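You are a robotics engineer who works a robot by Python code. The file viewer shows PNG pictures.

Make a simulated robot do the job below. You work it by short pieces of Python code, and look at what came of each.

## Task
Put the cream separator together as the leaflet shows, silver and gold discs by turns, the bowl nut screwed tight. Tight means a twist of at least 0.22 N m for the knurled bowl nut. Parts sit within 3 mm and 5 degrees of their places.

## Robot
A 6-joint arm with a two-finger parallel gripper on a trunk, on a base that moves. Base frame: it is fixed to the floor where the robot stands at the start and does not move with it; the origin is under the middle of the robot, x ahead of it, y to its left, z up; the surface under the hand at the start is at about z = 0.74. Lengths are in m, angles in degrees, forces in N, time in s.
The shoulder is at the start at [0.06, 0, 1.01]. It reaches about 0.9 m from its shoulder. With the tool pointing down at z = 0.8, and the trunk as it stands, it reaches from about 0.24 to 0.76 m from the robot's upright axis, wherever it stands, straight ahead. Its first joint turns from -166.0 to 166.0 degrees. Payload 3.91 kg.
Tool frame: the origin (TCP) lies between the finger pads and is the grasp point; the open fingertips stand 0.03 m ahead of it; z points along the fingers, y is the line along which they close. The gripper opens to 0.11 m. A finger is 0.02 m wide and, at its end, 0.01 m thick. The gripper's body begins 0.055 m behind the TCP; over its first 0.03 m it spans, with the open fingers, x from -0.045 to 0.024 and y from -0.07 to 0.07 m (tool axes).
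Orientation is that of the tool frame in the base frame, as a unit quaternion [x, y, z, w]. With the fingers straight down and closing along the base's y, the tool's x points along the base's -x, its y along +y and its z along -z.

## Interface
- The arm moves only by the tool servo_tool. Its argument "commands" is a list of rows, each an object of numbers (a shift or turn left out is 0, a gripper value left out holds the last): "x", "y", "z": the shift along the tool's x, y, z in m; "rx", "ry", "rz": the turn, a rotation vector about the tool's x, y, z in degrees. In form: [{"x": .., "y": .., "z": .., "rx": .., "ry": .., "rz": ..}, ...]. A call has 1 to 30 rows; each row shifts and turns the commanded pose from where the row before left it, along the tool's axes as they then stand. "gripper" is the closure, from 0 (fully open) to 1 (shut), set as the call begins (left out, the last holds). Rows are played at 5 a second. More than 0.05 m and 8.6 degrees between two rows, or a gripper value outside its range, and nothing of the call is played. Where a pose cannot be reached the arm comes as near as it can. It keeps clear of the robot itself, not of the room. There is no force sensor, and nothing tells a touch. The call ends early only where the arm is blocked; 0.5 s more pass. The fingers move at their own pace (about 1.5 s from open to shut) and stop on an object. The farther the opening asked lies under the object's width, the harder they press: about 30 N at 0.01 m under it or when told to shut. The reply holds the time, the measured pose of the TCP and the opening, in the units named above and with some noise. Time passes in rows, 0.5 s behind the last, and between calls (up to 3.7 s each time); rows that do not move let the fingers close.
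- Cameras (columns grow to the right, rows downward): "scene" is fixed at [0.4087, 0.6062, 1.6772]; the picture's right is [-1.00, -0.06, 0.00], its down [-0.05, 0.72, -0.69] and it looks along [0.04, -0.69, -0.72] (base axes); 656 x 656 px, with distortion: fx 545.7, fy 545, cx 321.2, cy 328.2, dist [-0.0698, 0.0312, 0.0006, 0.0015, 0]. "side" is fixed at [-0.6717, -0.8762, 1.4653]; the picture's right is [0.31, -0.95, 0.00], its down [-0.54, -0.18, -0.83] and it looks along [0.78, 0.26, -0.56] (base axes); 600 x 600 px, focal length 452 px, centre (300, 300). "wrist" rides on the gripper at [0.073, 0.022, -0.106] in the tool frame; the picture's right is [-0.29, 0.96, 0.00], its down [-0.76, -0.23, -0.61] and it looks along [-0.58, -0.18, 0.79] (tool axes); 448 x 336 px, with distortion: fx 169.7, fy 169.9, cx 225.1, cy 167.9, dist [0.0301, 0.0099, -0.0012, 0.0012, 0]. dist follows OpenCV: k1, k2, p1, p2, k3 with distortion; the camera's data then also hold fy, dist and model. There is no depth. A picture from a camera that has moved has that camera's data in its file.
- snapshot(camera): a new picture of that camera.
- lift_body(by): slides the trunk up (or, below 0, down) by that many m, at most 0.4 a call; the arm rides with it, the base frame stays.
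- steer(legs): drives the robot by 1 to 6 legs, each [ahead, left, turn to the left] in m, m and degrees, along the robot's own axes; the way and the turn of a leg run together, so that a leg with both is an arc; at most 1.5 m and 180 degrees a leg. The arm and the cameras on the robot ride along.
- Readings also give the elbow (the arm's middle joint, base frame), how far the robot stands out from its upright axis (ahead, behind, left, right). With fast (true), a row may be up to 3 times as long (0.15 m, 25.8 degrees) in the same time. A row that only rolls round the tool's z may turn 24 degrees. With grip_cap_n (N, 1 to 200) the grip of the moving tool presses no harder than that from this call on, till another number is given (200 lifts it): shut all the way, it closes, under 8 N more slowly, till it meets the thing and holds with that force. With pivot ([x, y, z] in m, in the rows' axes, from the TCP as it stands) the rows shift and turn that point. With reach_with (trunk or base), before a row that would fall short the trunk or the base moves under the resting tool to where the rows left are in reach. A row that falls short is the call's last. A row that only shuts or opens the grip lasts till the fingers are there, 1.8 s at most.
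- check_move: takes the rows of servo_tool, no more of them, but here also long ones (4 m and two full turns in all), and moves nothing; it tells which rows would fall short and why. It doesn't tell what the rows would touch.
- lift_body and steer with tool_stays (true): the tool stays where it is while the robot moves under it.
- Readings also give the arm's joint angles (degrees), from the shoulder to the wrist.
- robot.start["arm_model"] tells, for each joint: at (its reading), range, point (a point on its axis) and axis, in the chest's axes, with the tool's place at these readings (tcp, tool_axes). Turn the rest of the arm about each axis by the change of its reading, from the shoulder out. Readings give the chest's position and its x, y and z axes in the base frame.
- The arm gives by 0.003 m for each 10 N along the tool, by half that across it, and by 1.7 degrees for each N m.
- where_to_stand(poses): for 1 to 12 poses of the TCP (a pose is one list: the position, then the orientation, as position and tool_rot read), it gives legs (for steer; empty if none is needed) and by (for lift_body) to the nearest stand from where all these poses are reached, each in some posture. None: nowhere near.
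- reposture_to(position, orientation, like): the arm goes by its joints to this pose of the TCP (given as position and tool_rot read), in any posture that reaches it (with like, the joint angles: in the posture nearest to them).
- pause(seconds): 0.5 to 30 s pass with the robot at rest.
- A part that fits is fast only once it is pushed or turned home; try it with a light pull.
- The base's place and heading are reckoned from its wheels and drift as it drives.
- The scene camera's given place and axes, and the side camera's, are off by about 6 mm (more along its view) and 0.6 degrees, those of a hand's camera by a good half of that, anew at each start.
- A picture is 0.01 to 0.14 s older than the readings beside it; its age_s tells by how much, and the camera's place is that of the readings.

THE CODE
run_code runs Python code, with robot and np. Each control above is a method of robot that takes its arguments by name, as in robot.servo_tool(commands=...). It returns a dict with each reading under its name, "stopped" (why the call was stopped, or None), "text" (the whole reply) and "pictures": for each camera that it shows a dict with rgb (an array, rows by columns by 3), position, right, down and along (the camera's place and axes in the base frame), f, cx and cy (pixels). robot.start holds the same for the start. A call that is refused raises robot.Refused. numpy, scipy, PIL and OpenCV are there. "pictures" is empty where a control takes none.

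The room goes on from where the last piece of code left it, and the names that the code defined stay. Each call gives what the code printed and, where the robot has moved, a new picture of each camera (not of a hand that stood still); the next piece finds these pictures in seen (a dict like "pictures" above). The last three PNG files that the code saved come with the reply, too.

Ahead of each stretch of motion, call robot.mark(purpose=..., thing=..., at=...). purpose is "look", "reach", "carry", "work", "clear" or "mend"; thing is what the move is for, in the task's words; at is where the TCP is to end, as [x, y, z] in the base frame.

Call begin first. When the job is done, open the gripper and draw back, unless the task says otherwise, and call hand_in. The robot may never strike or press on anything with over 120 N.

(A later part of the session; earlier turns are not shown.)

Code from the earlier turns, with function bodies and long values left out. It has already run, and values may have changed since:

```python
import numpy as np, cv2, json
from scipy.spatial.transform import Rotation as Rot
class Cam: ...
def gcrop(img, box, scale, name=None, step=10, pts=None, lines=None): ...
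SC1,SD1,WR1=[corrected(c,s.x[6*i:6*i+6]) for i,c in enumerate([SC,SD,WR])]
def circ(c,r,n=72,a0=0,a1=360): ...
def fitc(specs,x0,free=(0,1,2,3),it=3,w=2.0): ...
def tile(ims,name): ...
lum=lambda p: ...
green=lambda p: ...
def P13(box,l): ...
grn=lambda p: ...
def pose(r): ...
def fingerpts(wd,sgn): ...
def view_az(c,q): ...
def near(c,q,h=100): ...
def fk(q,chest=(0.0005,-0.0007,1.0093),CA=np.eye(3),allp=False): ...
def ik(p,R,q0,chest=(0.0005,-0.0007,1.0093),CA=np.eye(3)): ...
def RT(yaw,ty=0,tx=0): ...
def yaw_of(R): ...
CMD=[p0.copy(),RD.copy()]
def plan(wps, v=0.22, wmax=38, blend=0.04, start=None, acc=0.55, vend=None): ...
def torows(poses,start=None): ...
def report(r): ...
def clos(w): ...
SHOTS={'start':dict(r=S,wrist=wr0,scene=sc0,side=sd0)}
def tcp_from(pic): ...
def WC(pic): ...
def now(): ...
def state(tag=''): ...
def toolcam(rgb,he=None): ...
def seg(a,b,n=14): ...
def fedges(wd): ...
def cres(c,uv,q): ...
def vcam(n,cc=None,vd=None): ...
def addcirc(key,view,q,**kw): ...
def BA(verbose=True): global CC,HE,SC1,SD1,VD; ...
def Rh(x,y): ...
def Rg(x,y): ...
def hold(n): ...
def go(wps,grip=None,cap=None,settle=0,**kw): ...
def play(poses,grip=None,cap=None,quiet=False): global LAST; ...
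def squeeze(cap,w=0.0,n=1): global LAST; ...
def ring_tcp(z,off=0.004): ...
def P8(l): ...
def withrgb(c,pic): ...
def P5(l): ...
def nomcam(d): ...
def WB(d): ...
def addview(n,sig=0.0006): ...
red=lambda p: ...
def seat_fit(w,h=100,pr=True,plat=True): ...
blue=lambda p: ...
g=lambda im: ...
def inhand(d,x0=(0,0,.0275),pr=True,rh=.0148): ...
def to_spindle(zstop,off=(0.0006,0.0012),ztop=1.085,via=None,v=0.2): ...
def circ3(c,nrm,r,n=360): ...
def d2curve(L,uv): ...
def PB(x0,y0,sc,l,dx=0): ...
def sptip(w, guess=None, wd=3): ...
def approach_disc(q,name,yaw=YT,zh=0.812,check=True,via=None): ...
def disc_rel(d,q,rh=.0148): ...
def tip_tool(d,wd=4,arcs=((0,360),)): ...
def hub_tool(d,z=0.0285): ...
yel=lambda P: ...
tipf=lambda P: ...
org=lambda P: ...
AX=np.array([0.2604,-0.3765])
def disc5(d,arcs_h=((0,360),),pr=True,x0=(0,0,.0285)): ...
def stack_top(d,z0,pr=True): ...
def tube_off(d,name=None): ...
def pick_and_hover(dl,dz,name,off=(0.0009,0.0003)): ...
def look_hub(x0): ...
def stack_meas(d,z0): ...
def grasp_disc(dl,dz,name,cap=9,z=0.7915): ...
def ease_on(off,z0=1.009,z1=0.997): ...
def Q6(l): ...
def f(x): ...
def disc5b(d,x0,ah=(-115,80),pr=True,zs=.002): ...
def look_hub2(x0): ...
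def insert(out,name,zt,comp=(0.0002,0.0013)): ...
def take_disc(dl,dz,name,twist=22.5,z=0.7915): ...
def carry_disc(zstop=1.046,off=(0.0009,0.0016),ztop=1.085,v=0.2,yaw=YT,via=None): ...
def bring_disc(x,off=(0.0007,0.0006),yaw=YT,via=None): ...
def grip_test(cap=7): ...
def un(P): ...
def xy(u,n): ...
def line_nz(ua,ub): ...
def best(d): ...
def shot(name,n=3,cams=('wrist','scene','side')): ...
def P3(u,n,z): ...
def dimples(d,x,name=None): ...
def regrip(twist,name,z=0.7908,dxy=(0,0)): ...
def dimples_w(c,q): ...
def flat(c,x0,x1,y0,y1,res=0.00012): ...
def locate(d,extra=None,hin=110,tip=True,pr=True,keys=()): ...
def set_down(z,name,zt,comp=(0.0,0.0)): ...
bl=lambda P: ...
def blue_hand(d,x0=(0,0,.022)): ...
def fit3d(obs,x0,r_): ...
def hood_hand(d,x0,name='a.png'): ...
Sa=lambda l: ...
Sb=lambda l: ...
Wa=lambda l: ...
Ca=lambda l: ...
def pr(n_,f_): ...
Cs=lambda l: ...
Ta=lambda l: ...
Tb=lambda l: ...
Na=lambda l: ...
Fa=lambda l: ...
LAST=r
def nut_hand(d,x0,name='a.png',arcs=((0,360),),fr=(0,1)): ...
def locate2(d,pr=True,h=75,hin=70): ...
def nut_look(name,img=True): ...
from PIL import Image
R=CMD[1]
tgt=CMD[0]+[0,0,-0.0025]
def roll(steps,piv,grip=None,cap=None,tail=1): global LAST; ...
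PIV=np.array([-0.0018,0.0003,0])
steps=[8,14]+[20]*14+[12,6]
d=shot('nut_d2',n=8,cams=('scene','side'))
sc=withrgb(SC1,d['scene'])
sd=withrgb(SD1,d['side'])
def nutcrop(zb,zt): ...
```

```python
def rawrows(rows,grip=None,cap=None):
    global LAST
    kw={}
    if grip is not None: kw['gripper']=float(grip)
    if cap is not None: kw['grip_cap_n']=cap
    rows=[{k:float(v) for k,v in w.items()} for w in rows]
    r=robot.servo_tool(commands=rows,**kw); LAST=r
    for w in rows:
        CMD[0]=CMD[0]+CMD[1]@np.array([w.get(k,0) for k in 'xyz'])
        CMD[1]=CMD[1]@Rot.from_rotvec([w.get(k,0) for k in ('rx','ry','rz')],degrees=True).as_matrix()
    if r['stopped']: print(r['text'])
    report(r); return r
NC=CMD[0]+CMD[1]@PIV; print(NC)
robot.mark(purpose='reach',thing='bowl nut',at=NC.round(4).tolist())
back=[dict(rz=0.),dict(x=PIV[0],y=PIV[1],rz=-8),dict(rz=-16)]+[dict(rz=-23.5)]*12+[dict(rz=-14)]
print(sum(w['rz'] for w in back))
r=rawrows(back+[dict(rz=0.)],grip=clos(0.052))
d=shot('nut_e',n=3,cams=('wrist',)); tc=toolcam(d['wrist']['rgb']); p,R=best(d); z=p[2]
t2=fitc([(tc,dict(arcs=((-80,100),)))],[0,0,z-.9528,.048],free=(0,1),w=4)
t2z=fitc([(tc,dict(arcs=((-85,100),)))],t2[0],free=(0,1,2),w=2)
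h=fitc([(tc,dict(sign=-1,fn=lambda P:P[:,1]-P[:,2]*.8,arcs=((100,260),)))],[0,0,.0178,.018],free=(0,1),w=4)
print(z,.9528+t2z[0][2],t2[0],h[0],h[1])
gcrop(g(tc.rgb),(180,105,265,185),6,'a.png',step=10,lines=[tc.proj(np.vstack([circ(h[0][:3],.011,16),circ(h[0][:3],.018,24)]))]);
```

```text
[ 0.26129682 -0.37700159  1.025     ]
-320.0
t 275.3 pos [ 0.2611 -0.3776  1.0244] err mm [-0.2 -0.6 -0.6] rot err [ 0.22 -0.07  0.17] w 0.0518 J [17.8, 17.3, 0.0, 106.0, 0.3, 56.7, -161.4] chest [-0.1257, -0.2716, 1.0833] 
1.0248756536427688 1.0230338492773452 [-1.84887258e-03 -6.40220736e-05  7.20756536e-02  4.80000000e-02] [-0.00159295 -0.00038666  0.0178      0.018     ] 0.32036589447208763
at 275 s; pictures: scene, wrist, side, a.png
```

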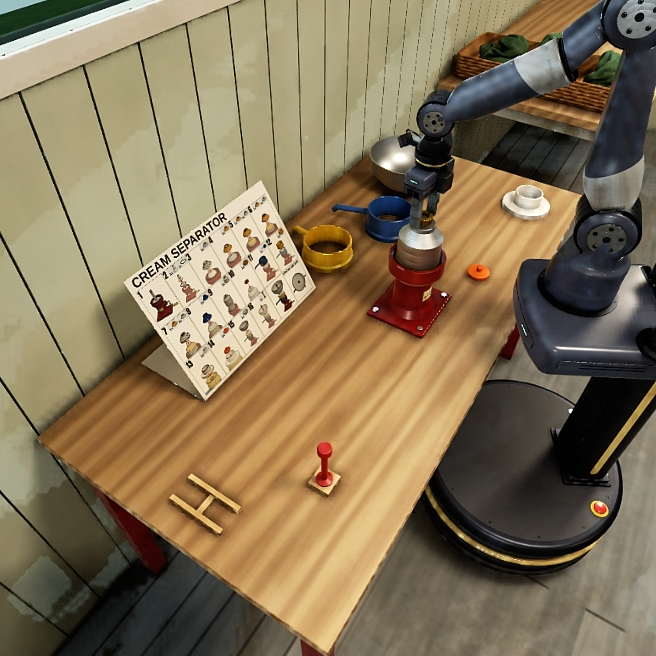

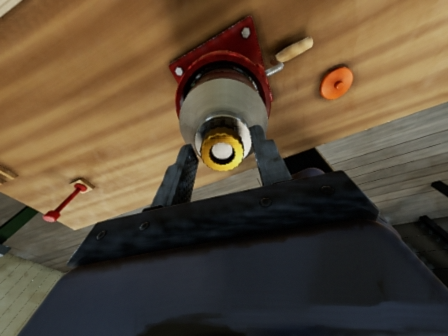

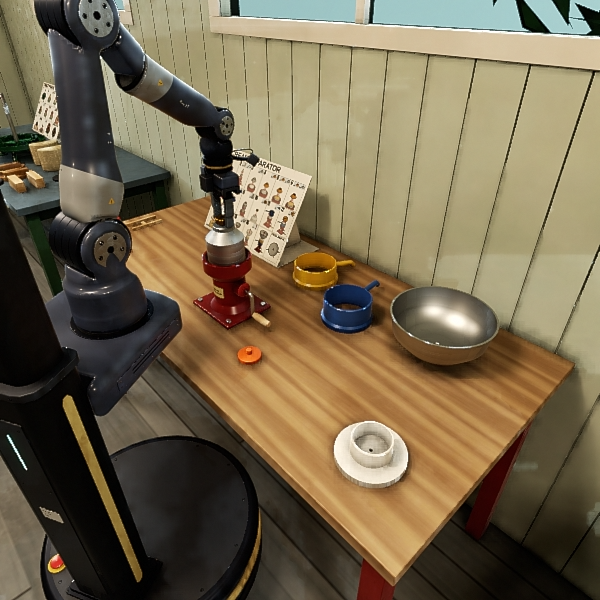

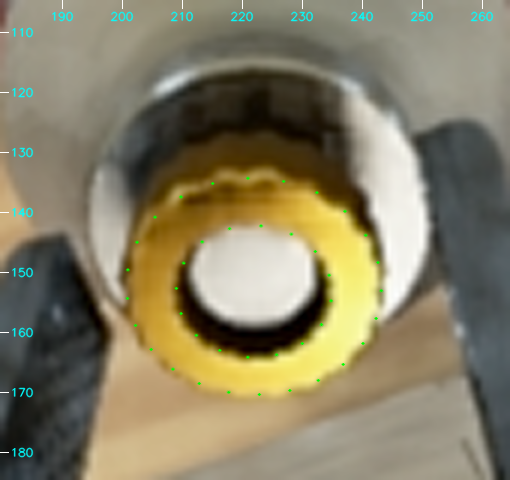

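```python
robot.mark(purpose='work',thing='bowl nut',at=(CMD[0]+[0,0,-.001]).round(4).tolist())
squeeze(20)
print(LAST['gripper_width'])
fw=[dict(rz=8,z=.001),dict(rz=14)]+[dict(rz=20)]*14+[dict(rz=12),dict(rz=6),dict(rz=0)]
r=rawrows(fw)
d=nut_look('nut_f')
```

```text
t 276.4 pos [ 0.2612 -0.3778  1.0257] err mm [-0.1 -0.8  0.7] rot err [ 0.22 -0.07  0.17] w 0.0374 J [17.8, 17.2, 0.0, 106.0, 0.3, 56.8, -161.3] chest [-0.1255, -0.2713, 1.0833] 
0.0374
t 280.4 pos [ 0.2604 -0.3762  1.0232] err mm [-0.9  0.8 -0.8] rot err [ 0.46  0.01 -0.02] w 0.0374 J [17.8, 17.5, 0.0, 106.0, 0.5, 56.7, 158.8] chest [-0.1258, -0.2712, 1.0833] 
z 1.0237 by hood 1.0226 axis in tool [-1.   0.6] 0.39 nut [-0.7 -0.3] 0.19
at 280 s; pictures: scene, wrist, side, a.png
```

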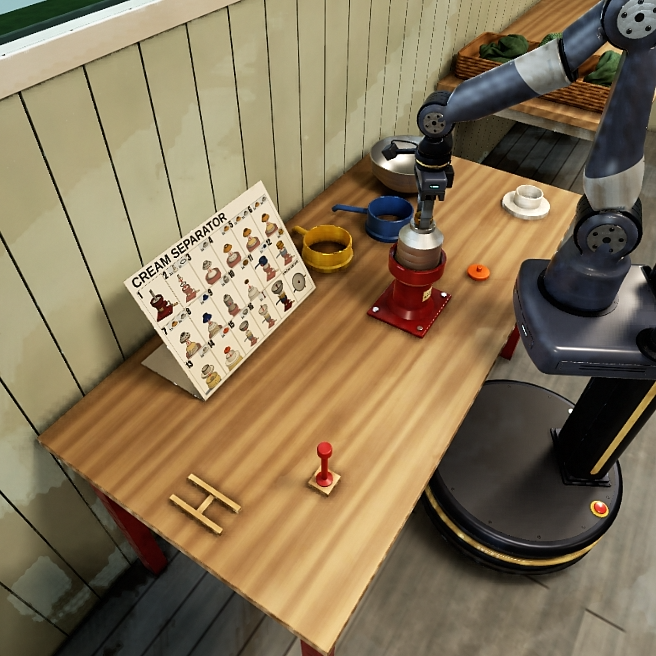

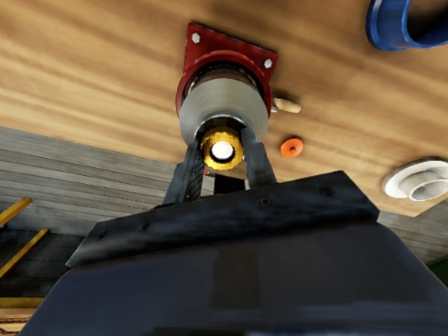

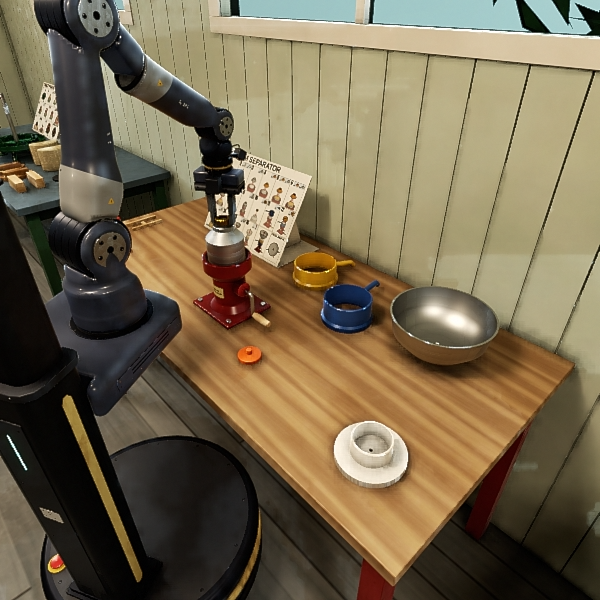

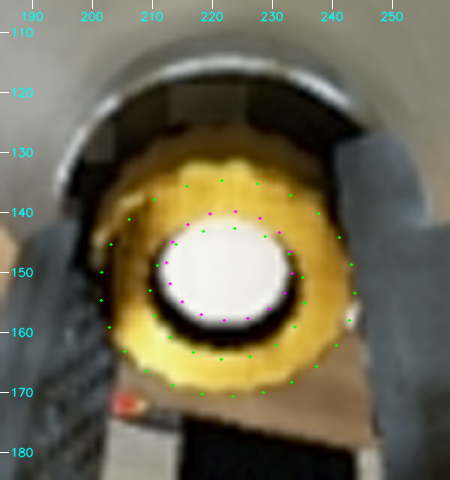

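```python
d=shot('nut_f2',n=8,cams=('scene','side'))
sc=withrgb(SC1,d['scene']); sd=withrgb(SD1,d['side'])
d0=SHOTS['nut_d2']
tile([gcrop(g(d0['side']['rgb']),(208,206,238,236),20,step=5),gcrop(g(sd.rgb),(208,206,238,236),20,step=5)],'a.png')
tile([gcrop(g(d0['scene']['rgb']),(408,205,440,237),18,step=5),gcrop(g(sc.rgb),(408,205,440,237),18,step=5)],'b.png')
for dd in (d0,d):
    im=dd['side']['rgb'].astype(float)
    print(im[212:230,219:226].mean(1).round(0)[:,[0,2]].T)
```

```text
[[188. 239. 202.  90.  22.  20.  49.  78. 147.  65.  44.  44.  42.  31.
   39.  56. 167. 167.]
 [146. 188. 143.  36.   0.   0.   8.   8.  64.   2.   1.   1.   6.   7.
   19.  35. 142. 140.]]
[[186. 232. 239.  89.  16.  19.  44.  83. 198. 124.  56.  49.  49.  41.
   33.  55. 168. 167.]
 [144. 189. 198.  53.   1.   0.  11.  11.  98.  31.   0.   0.   4.   6.
    9.  33. 142. 140.]]
at 280 s; pictures: a.png, b.png
```

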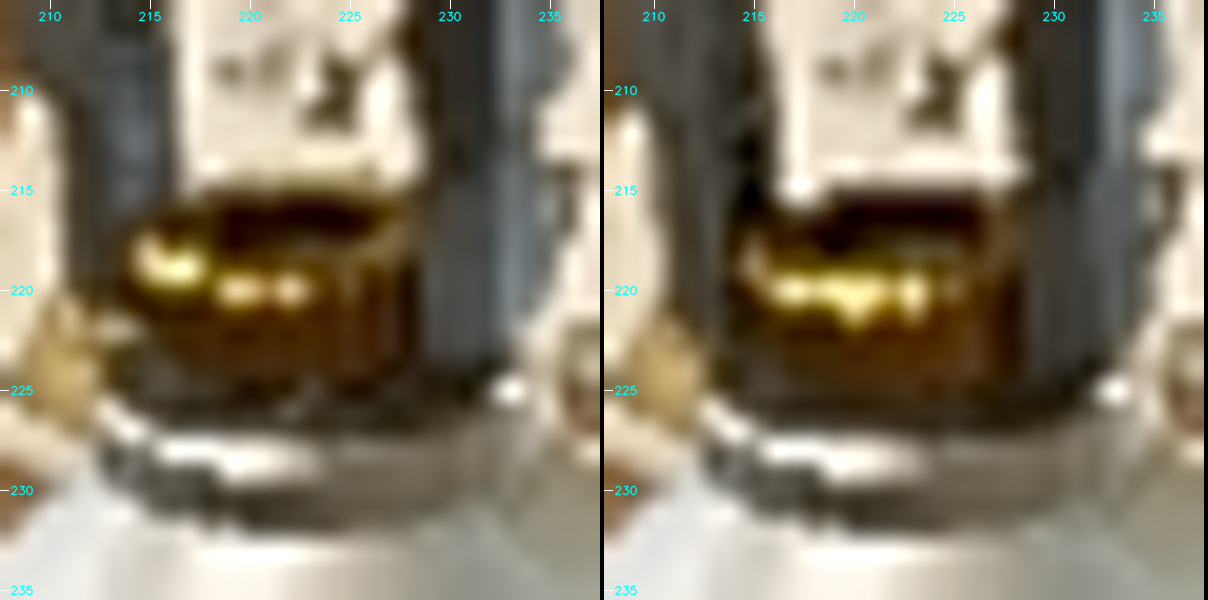

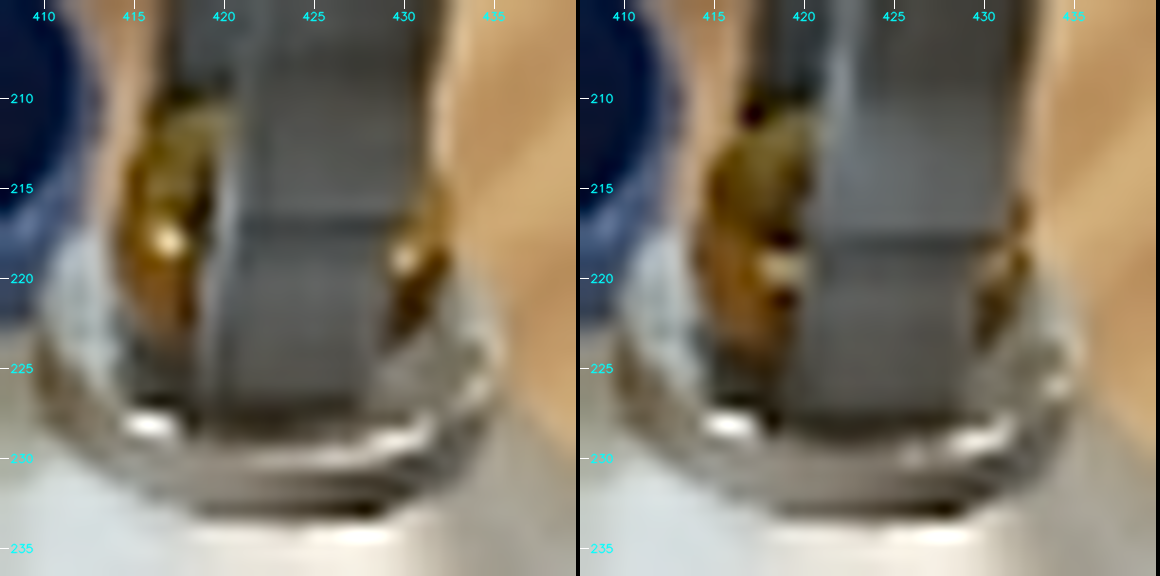

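```python
def windback(total=320):
    robot.mark(purpose='reach',thing='bowl nut',at=CMD[0].round(4).tolist())
    n=int(np.ceil((total-26)/23.6))
    back=[dict(rz=0.),dict(rz=-12)]+[dict(rz=-(total-26)/n)]*n+[dict(rz=-14)]
    return rawrows(back,grip=clos(0.052))
windback(320)
robot.mark(purpose='work',thing='bowl nut',at=(CMD[0]+[0,0,-.0007]).round(4).tolist())
squeeze(20)
d=nut_look('nut_g0'); A=np.array(Image.open('a.png'))
fw=[dict(rz=8,z=.0007),dict(rz=14)]+[dict(rz=20)]*14+[dict(rz=12),dict(rz=6),dict(rz=0)]
r=rawrows(fw)
d=nut_look('nut_g'); B=np.array(Image.open('a.png'))
tile([A,B],'a.png')
```

```text
t 285.0 pos [ 0.2588 -0.3776  1.0252] err mm [-2.5 -0.6  1.2] rot err [-0.07  0.15  0.02] w 0.0522 J [17.6, 17.1, 0.0, 106.2, -0.1, 56.8, -160.8] chest [-0.1257, -0.2716, 1.0833] 
t 286.0 pos [ 0.2603 -0.3773  1.025 ] err mm [-1.  -0.3  1. ] rot err [-0.07  0.15  0.02] w 0.0374 J [17.6, 17.3, 0.0, 106.1, -0.1, 56.7, -160.7] chest [-0.1255, -0.2713, 1.0833] 
z 1.025 by hood 1.0229 axis in tool [-0.7 -0.2] 0.35 nut [-0.1  0.3] 0.27
t 290.0 pos [ 0.261  -0.3774  1.0238] err mm [-0.3 -0.4  0.5] rot err [ 0.34  0.24 -0.02] w 0.0374 J [17.7, 17.6, 0.0, 106.0, 0.4, 56.8, 159.0] chest [-0.1258, -0.2712, 1.0833] 
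z 1.0235 by hood 1.0216 axis in tool [-0.5  0.4] 0.47 nut [ 0.1 -0.2] 0.23
at 290 s; pictures: scene, wrist, side, a.png
```

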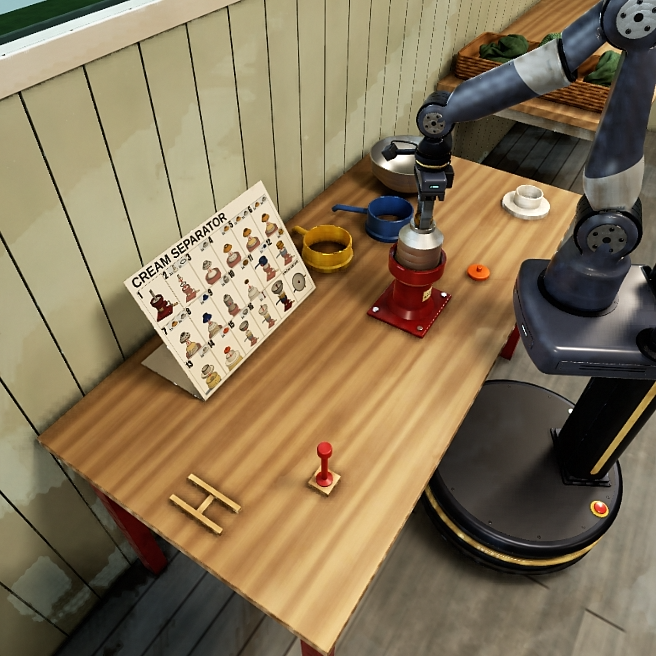

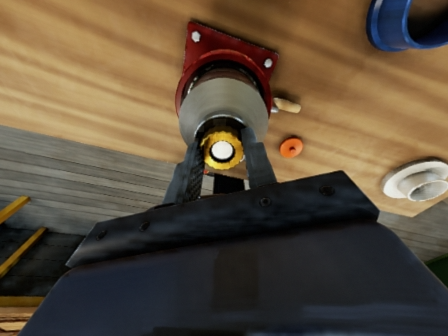

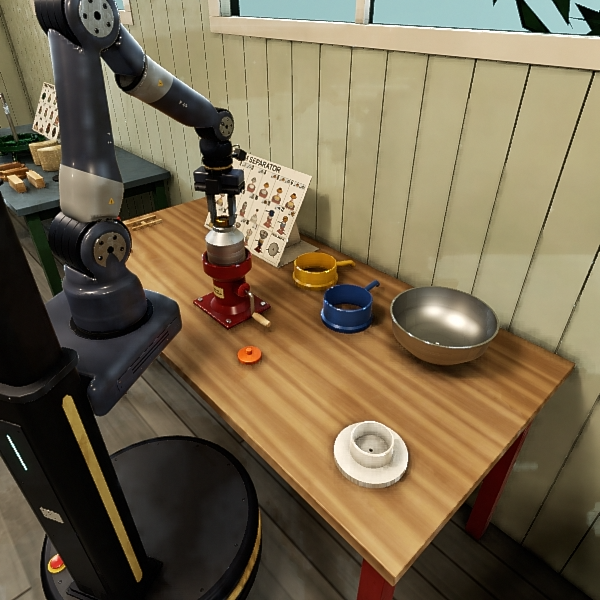

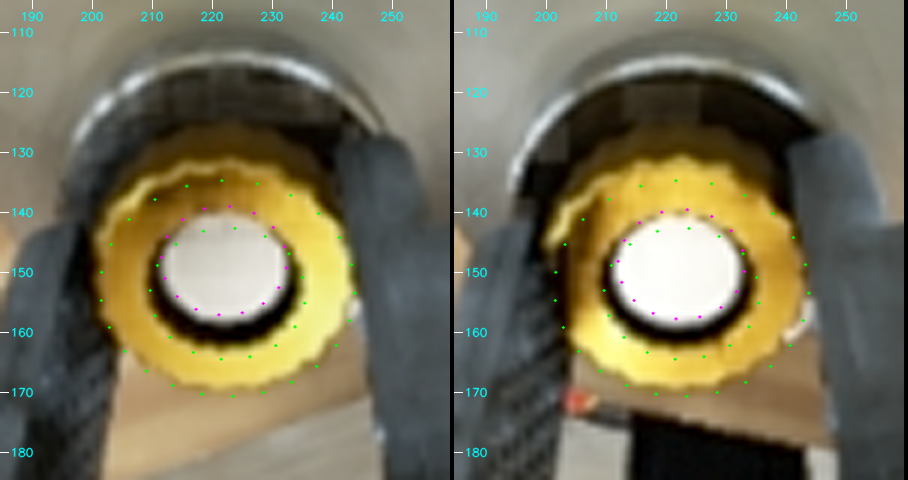

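```python
def lag(n=6):
    out=[]
    for i in range(n):
        r=robot.snapshot(camera='wrist')
        if 'tool_rot' in r:
            p,R=pose(r); out.append([np.degrees(Rot.from_matrix(R@CMD[1].T).as_rotvec())[2],r['joint angles'][6],r['gripper_width'],p[2]])
    return np.mean(out,0).round(4) if out else r.keys()
print(lag())
windback(320)
robot.mark(purpose='work',thing='bowl nut',at=CMD[0].round(4).tolist())
squeeze(20)
d=nut_look('nut_h0'); A=np.array(Image.open('a.png')); print(lag())
fw=[dict(rz=8),dict(rz=14)]+[dict(rz=20)]*6+[dict(rz=12),dict(rz=6),dict(rz=0)]
r=rawrows(fw); print(lag())
d=nut_look('nut_h'); B=np.array(Image.open('a.png'))
tile([A,B],'a.png')
```

```text
dict_keys(['stopped', 'text', 'taken', 'pictures'])
t 293.8 pos [ 0.2601 -0.3776  1.0246] err mm [-1.2 -0.6  1.3] rot err [-0.04  0.25  0.28] w 0.0522 J [17.6, 17.5, 0.0, 106.0, -0.2, 56.7, -160.9] chest [-0.1257, -0.2716, 1.0833] 
t 295.0 pos [ 0.2603 -0.3771  1.0242] err mm [-1.  -0.1  0.9] rot err [0.11 0.33 0.28] w 0.0373 J [17.6, 17.6, 0.0, 106.0, -0.1, 56.7, -161.0] chest [-0.1255, -0.2713, 1.0833] 
z 1.0241 by hood 1.0219 axis in tool [-0.8 -0.2] 0.37 nut [-0.2  0.4] 0.28
dict_keys(['stopped', 'text', 'taken', 'pictures'])
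t 297.4 pos [ 0.2585 -0.3766  1.0229] err mm [-2.8  0.4 -0.4] rot err [ 0.29  0.42 -0.02] w 0.0373 J [17.7, 17.5, 0.0, 106.2, 0.2, 56.7, -1.0] chest [-0.1262, -0.2712, 1.0833] 
dict_keys(['stopped', 'text', 'taken', 'pictures'])
z 1.0231 by hood 1.0214 axis in tool [-1.6 -0.7] 0.39 nut [-0.3  0.2] 0.25
at 297 s; pictures: scene, wrist, side, a.png
```

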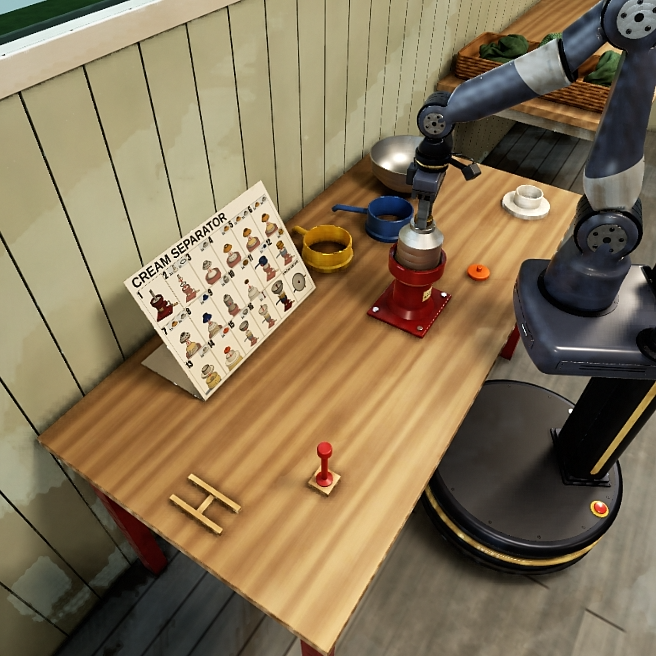

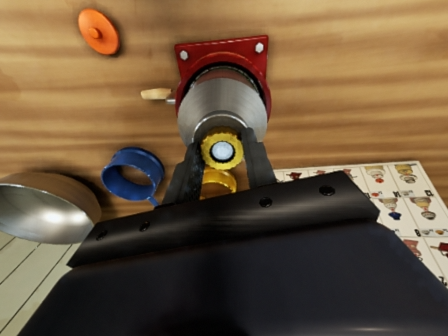

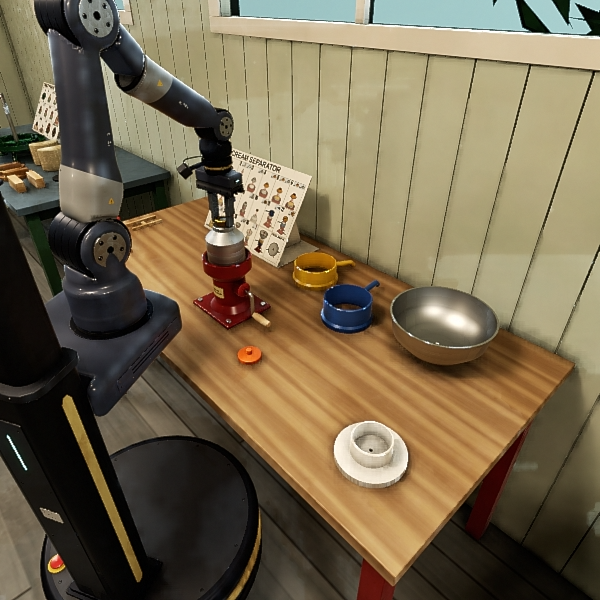

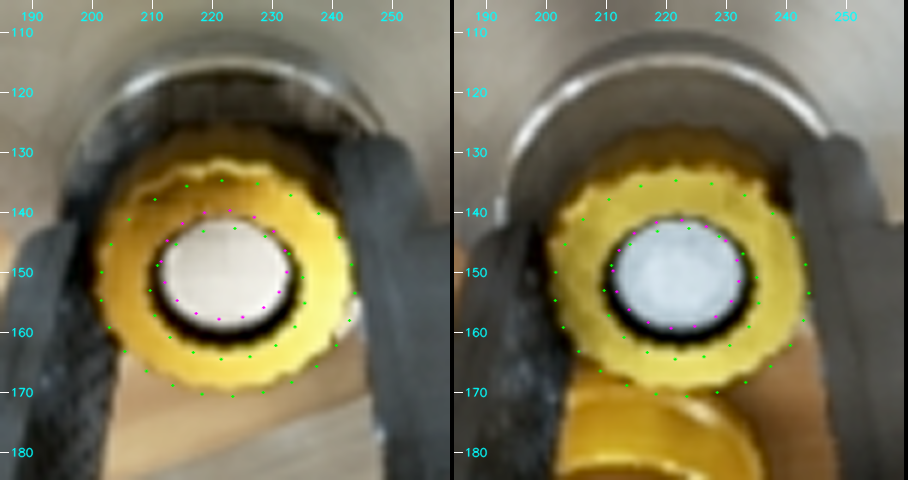

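```python
def knurl(d,zt=0.019):
    tc=toolcam(d['wrist']['rgb'])
    fn=lambda P:P[:,1]-P[:,2]*.8
    h=fitc([(tc,dict(sign=-1,fn=fn,arcs=((130,250),)))],[0,0,zt,.018],free=(0,1),w=4)[0]
    a=np.radians(np.arange(-50,62,1.0)); rr=np.arange(.0135,.0215,.0002)
    P=np.array([[[h[0]+r*np.cos(t),h[1]+r*np.sin(t),zt] for t in a] for r in rr])
    a2=a+np.pi
    P2=np.array([[[h[0]+r*np.cos(t),h[1]+r*np.sin(t),zt] for t in a2] for r in rr])
    out=[]
    for Q in (P,P2):
        uv=tc.proj(Q.reshape(-1,3)).reshape(len(rr),len(a),2).astype(np.float32)
        out.append(cv2.remap(g(tc.rgb),uv[...,0],uv[...,1],cv2.INTER_CUBIC))
    return cv2.resize(np.hstack(out),None,fx=4,fy=3,interpolation=cv2.INTER_CUBIC)
robot.mark(purpose='work',thing='bowl nut',at=CMD[0].round(4).tolist())
fw=[dict(rz=8),dict(rz=14)]+[dict(rz=20)]*6+[dict(rz=12),dict(rz=6),dict(rz=0)]
r=rawrows(fw)
d=nut_look('nut_i')
Image.fromarray(np.vstack([knurl(SHOTS[k]) for k in ('nut_g0','nut_g','nut_h0','nut_h','nut_i')])).save('b.png')
```

```text
t 299.8 pos [ 0.2601 -0.3768  1.0215] err mm [-1.2  0.2 -1.8] rot err [ 0.35 -0.22 -0.02] w 0.0373 J [17.9, 17.4, 0.0, 106.5, 0.5, 56.0, 158.7] chest [-0.1253, -0.2722, 1.0835] 
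z 1.0222 by hood 1.0206 axis in tool [-1.   0.4] 0.43 nut [ 0.1 -0.2] 0.29
at 300 s; pictures: scene, wrist, side, a.png, b.png
```

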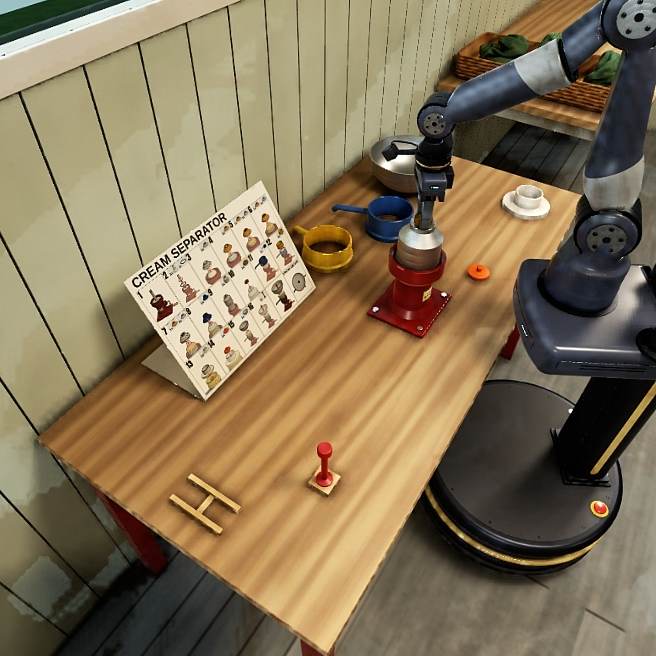

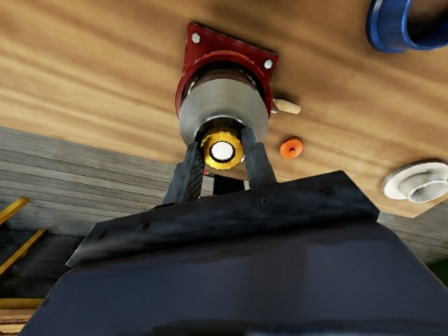

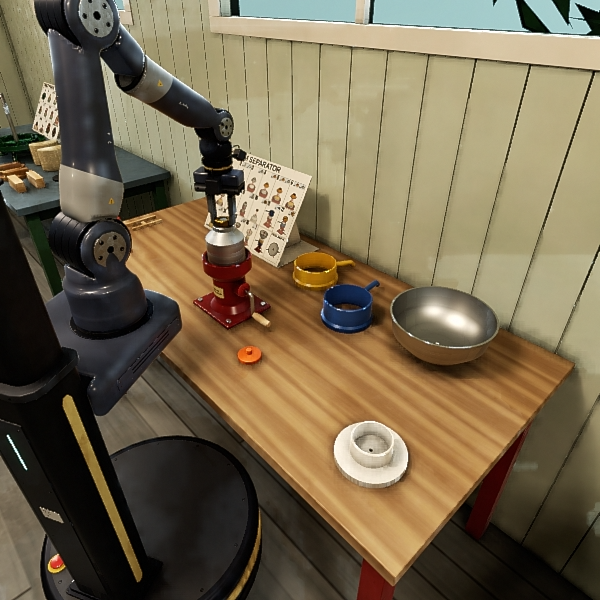

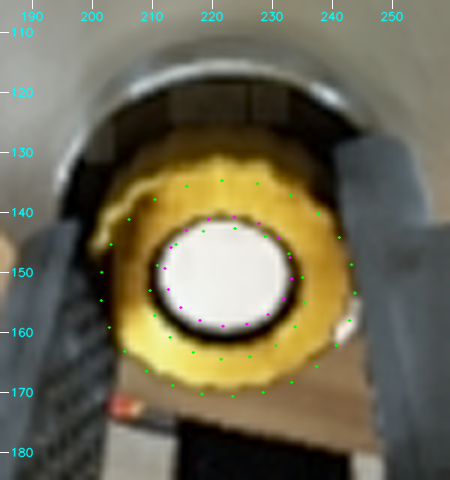

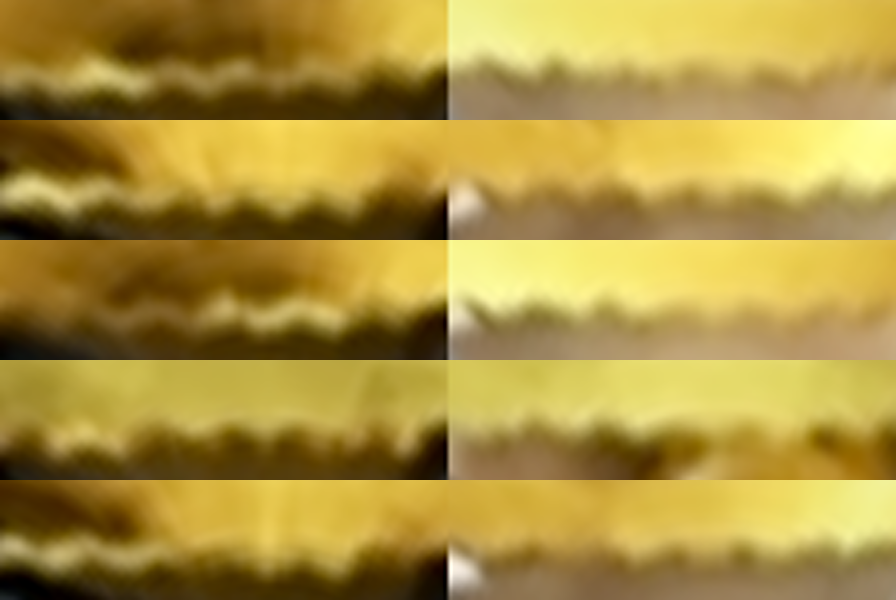

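```python
windback(320)
robot.mark(purpose='work',thing='bowl nut',at=CMD[0].round(4).tolist())
squeeze(20)
d=nut_look('nut_j0'); A=np.array(Image.open('a.png'))
r=rawrows(fw)
d=nut_look('nut_j'); B=np.array(Image.open('a.png'))
tile([A,B],'a.png')
Image.fromarray(np.vstack([knurl(SHOTS[k],.020) for k in ('nut_j0','nut_j')])).save('b.png')
```

```text
t 303.6 pos [ 0.2592 -0.3775  1.0244] err mm [-2.1 -0.5  1.1] rot err [-0.14  0.29  0.17] w 0.0524 J [17.6, 17.4, 0.0, 106.1, -0.2, 56.7, -160.8] chest [-0.1278, -0.2726, 1.0829] 
t 304.8 pos [ 0.2608 -0.3773  1.024 ] err mm [-0.5 -0.3  0.7] rot err [-0.14  0.29  0.17] w 0.0371 J [17.6, 17.5, 0.0, 106.1, -0.1, 56.6, -160.9] chest [-0.1276, -0.2723, 1.0829] 
z 1.0236 by hood 1.0218 axis in tool [-0.6 -0.2] 0.34 nut [0.7 0.6] 0.31
t 307.4 pos [ 0.2588 -0.3759  1.0234] err mm [-2.5  1.1  0.1] rot err [0.05 0.34 0.09] w 0.0357 J [17.6, 17.4, 0.0, 106.3, 0.0, 56.6, -0.8] chest [-0.1278, -0.2721, 1.0829] 
z 1.0235 by hood 1.0221 axis in tool [-1.1 -0.6] 0.35 nut [1.2 0.8] 0.33
at 307 s; pictures: scene, wrist, side, a.png, b.png
```

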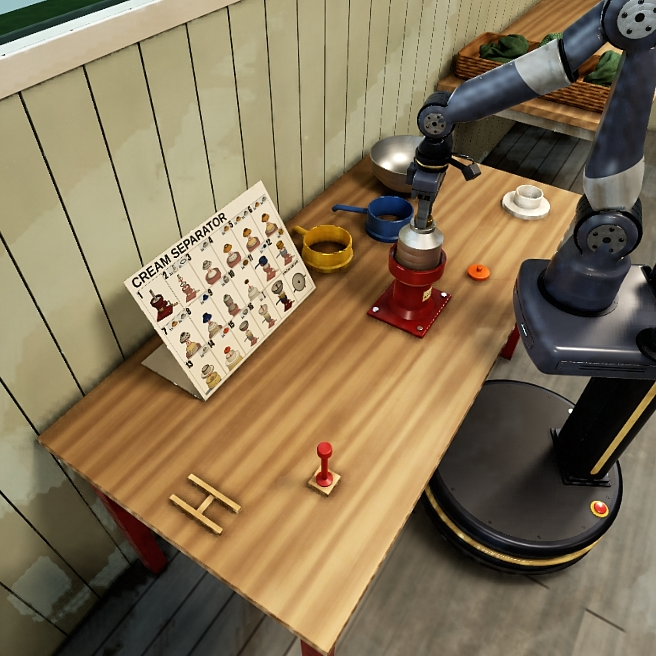

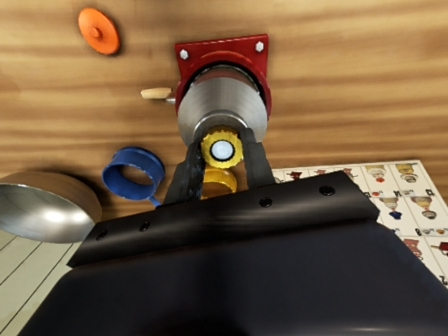

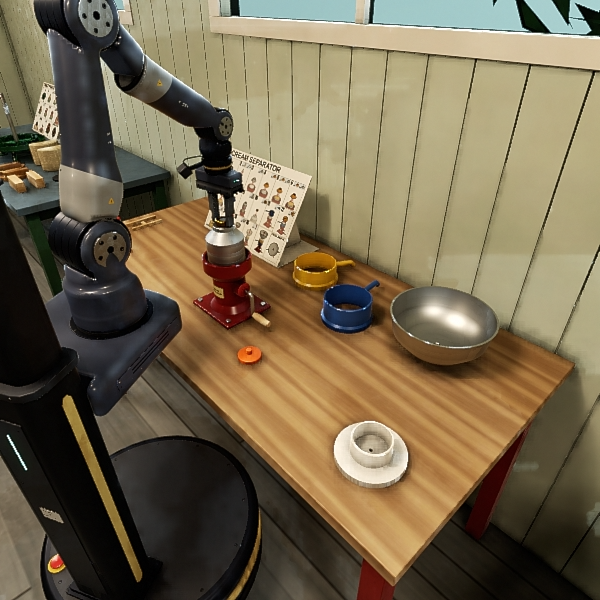

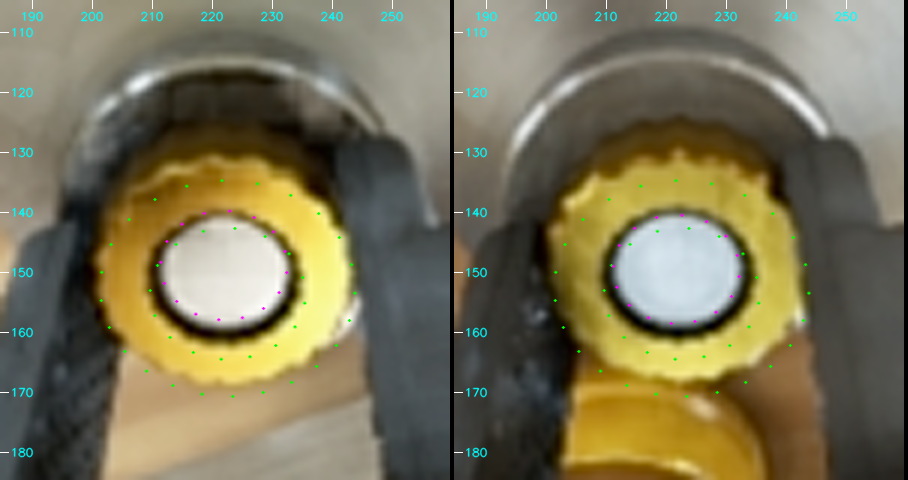

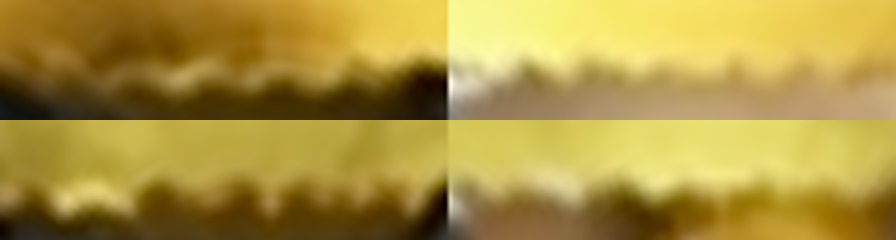

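```python
robot.mark(purpose='work',thing='bowl nut',at=CMD[0].round(4).tolist())
squeeze(200)
d=nut_look('nut_k0'); A=np.array(Image.open('a.png'))
r=rawrows([dict(rz=3),dict(rz=3)])
d=nut_look('nut_k'); B=np.array(Image.open('a.png'))
tile([A,B],'a.png')
Image.fromarray(np.vstack([knurl(SHOTS[k],.021) for k in ('nut_j','nut_k0','nut_k')])).save('b.png')
```

```text
t 307.9 pos [ 0.2588 -0.3759  1.0234] err mm [-2.5  1.1  0.1] rot err [ 0.15  0.21 -0.02] w 0.0359 J [17.6, 17.4, 0.0, 106.2, 0.1, 56.7, -0.7] chest [-0.1278, -0.2721, 1.0829] 
z 1.0237 by hood 1.0221 axis in tool [-1.1 -0.6] 0.37 nut [1.2 0.8] 0.31
t 308.6 pos [ 0.2589 -0.3759  1.0234] err mm [-2.4  1.1  0.1] rot err [0.07 0.34 0.4 ] w 0.0359 J [17.6, 17.4, 0.0, 106.2, 0.1, 56.7, 4.8] chest [-0.1279, -0.2724, 1.0829] 
z 1.0236 by hood 1.0216 axis in tool [-1.2 -0.6] 0.37 nut [1.3 0.6] 0.24
at 309 s; pictures: scene, wrist, side, a.png, b.png
```

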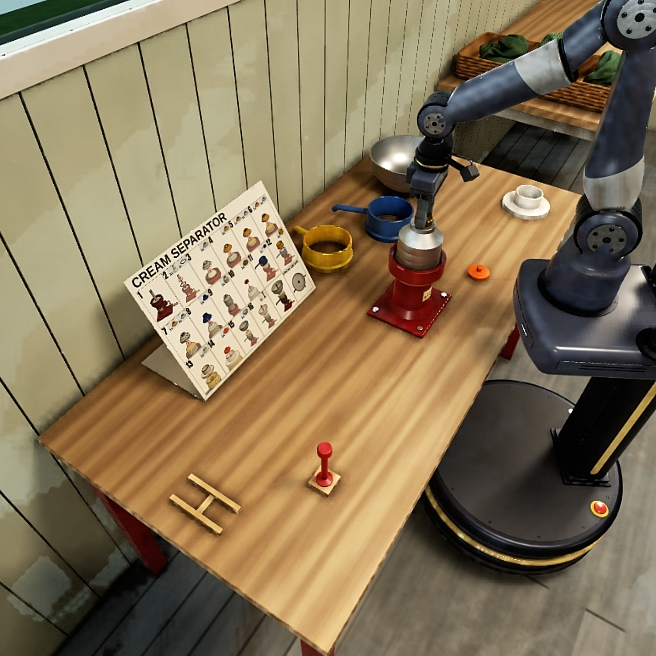

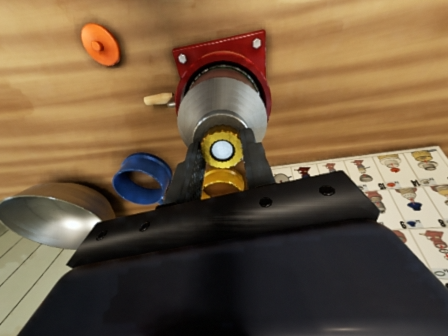

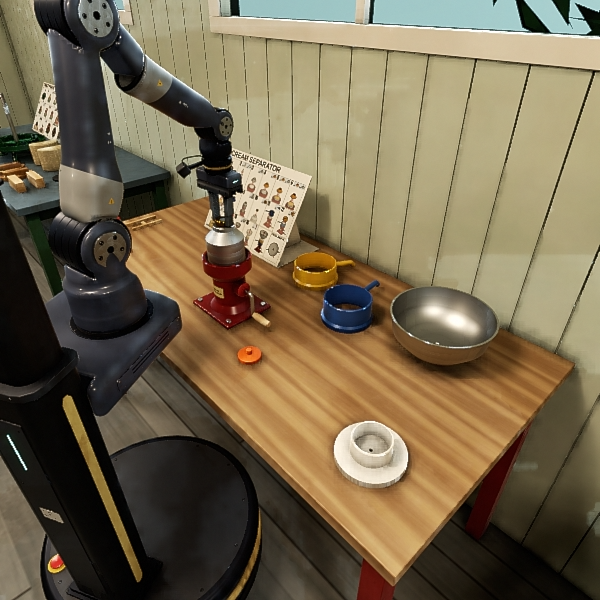

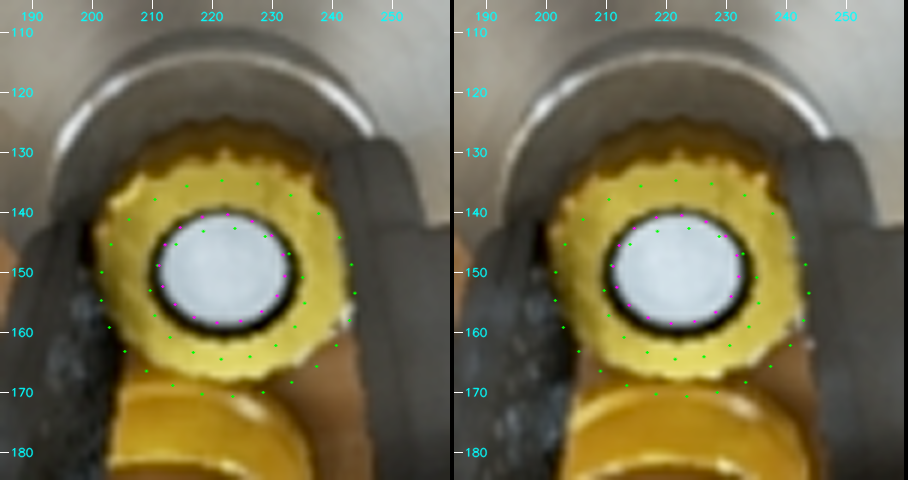

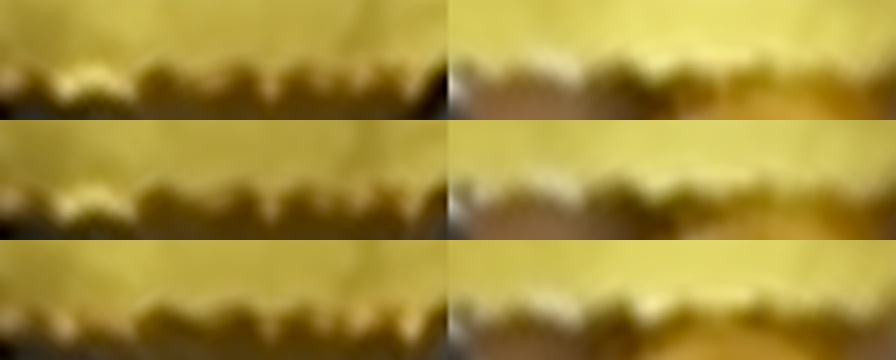

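```python
r=rawrows([dict(rz=6),dict(rz=8),dict(rz=8),dict(rz=8)])
d=nut_look('nut_l')
Image.fromarray(np.vstack([knurl(SHOTS[k],.021) for k in ('nut_k0','nut_k','nut_l')])).save('b.png')
```

```text
t 309.7 pos [ 0.259  -0.3757  1.0233] err mm [-2.3  1.3 -0. ] rot err [0.41 0.31 0.79] w 0.0359 J [17.7, 17.4, 0.0, 106.3, 0.3, 56.6, 34.1] chest [-0.1277, -0.2721, 1.0829] 
z 1.0231 by hood 1.0218 axis in tool [-1.3 -0.4] 0.26 nut [1.4 0.6] 0.4
at 310 s; pictures: scene, wrist, side, a.png, b.png
```

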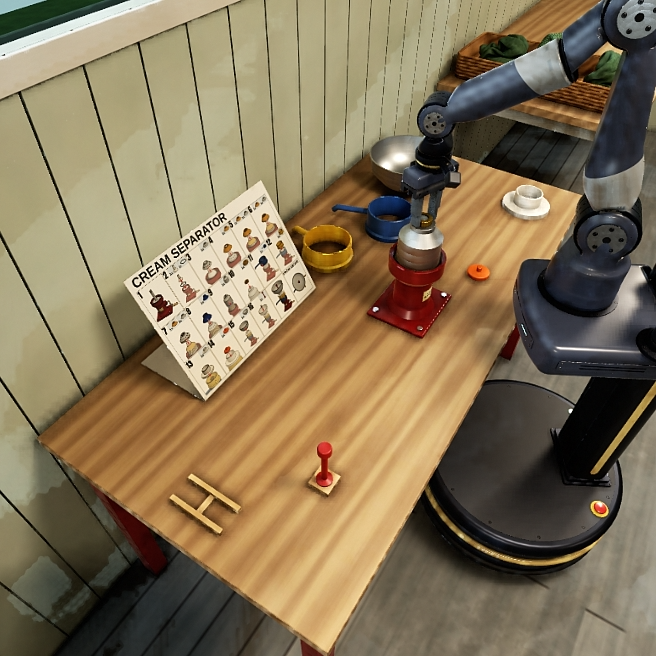

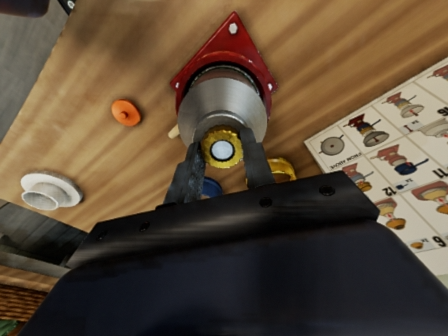

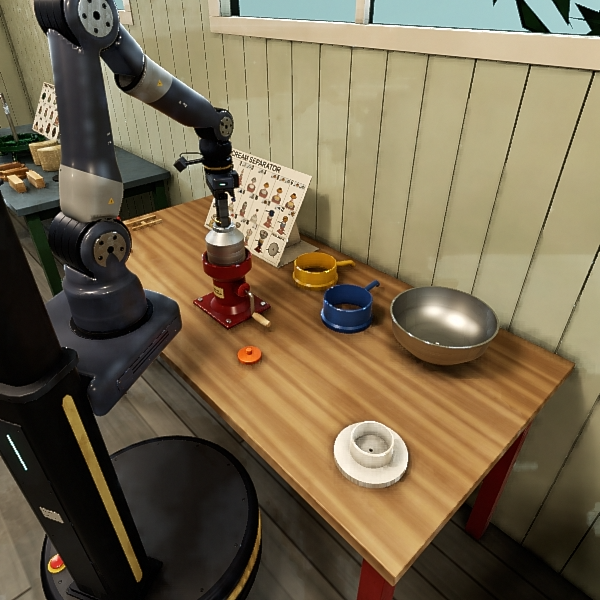

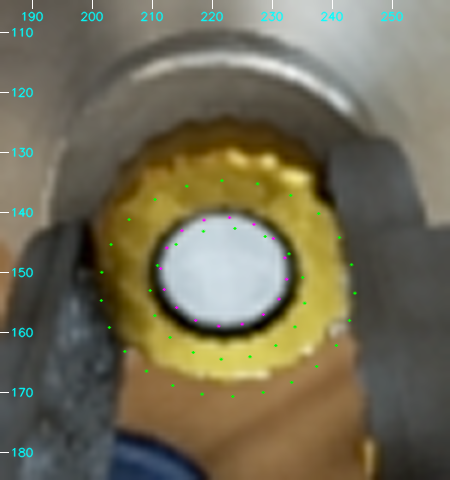

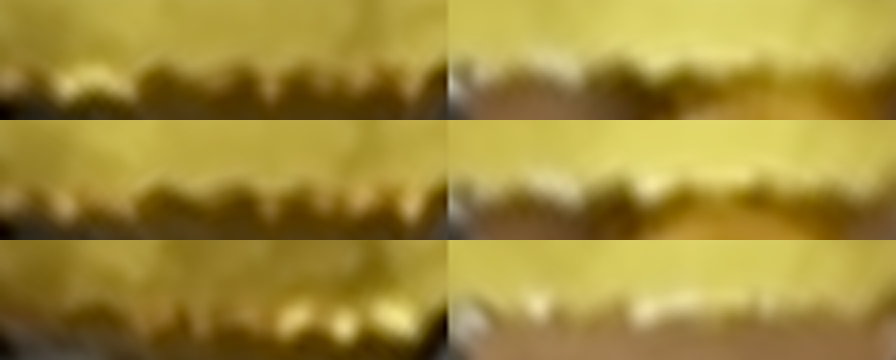

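```python
r=rawrows([dict(rz=6),dict(rz=6),dict(rz=0)])
d=nut_look('nut_m')
Image.fromarray(np.vstack([knurl(SHOTS[k],.021) for k in ('nut_k','nut_l','nut_m')])).save('b.png')
```

```text
t 310.4 pos [ 0.2591 -0.3757  1.0233] err mm [-2.2  1.3 -0. ] rot err [0.32 0.07 0.83] w 0.0359 J [17.6, 17.4, 0.0, 106.3, 0.3, 56.5, 46.1] chest [-0.128, -0.2724, 1.0829] 
z 1.0232 by hood 1.0214 axis in tool [-1.2 -0.4] 0.28 nut [1.3 0.7] 0.4
at 310 s; pictures: scene, wrist, side, a.png, b.png
```

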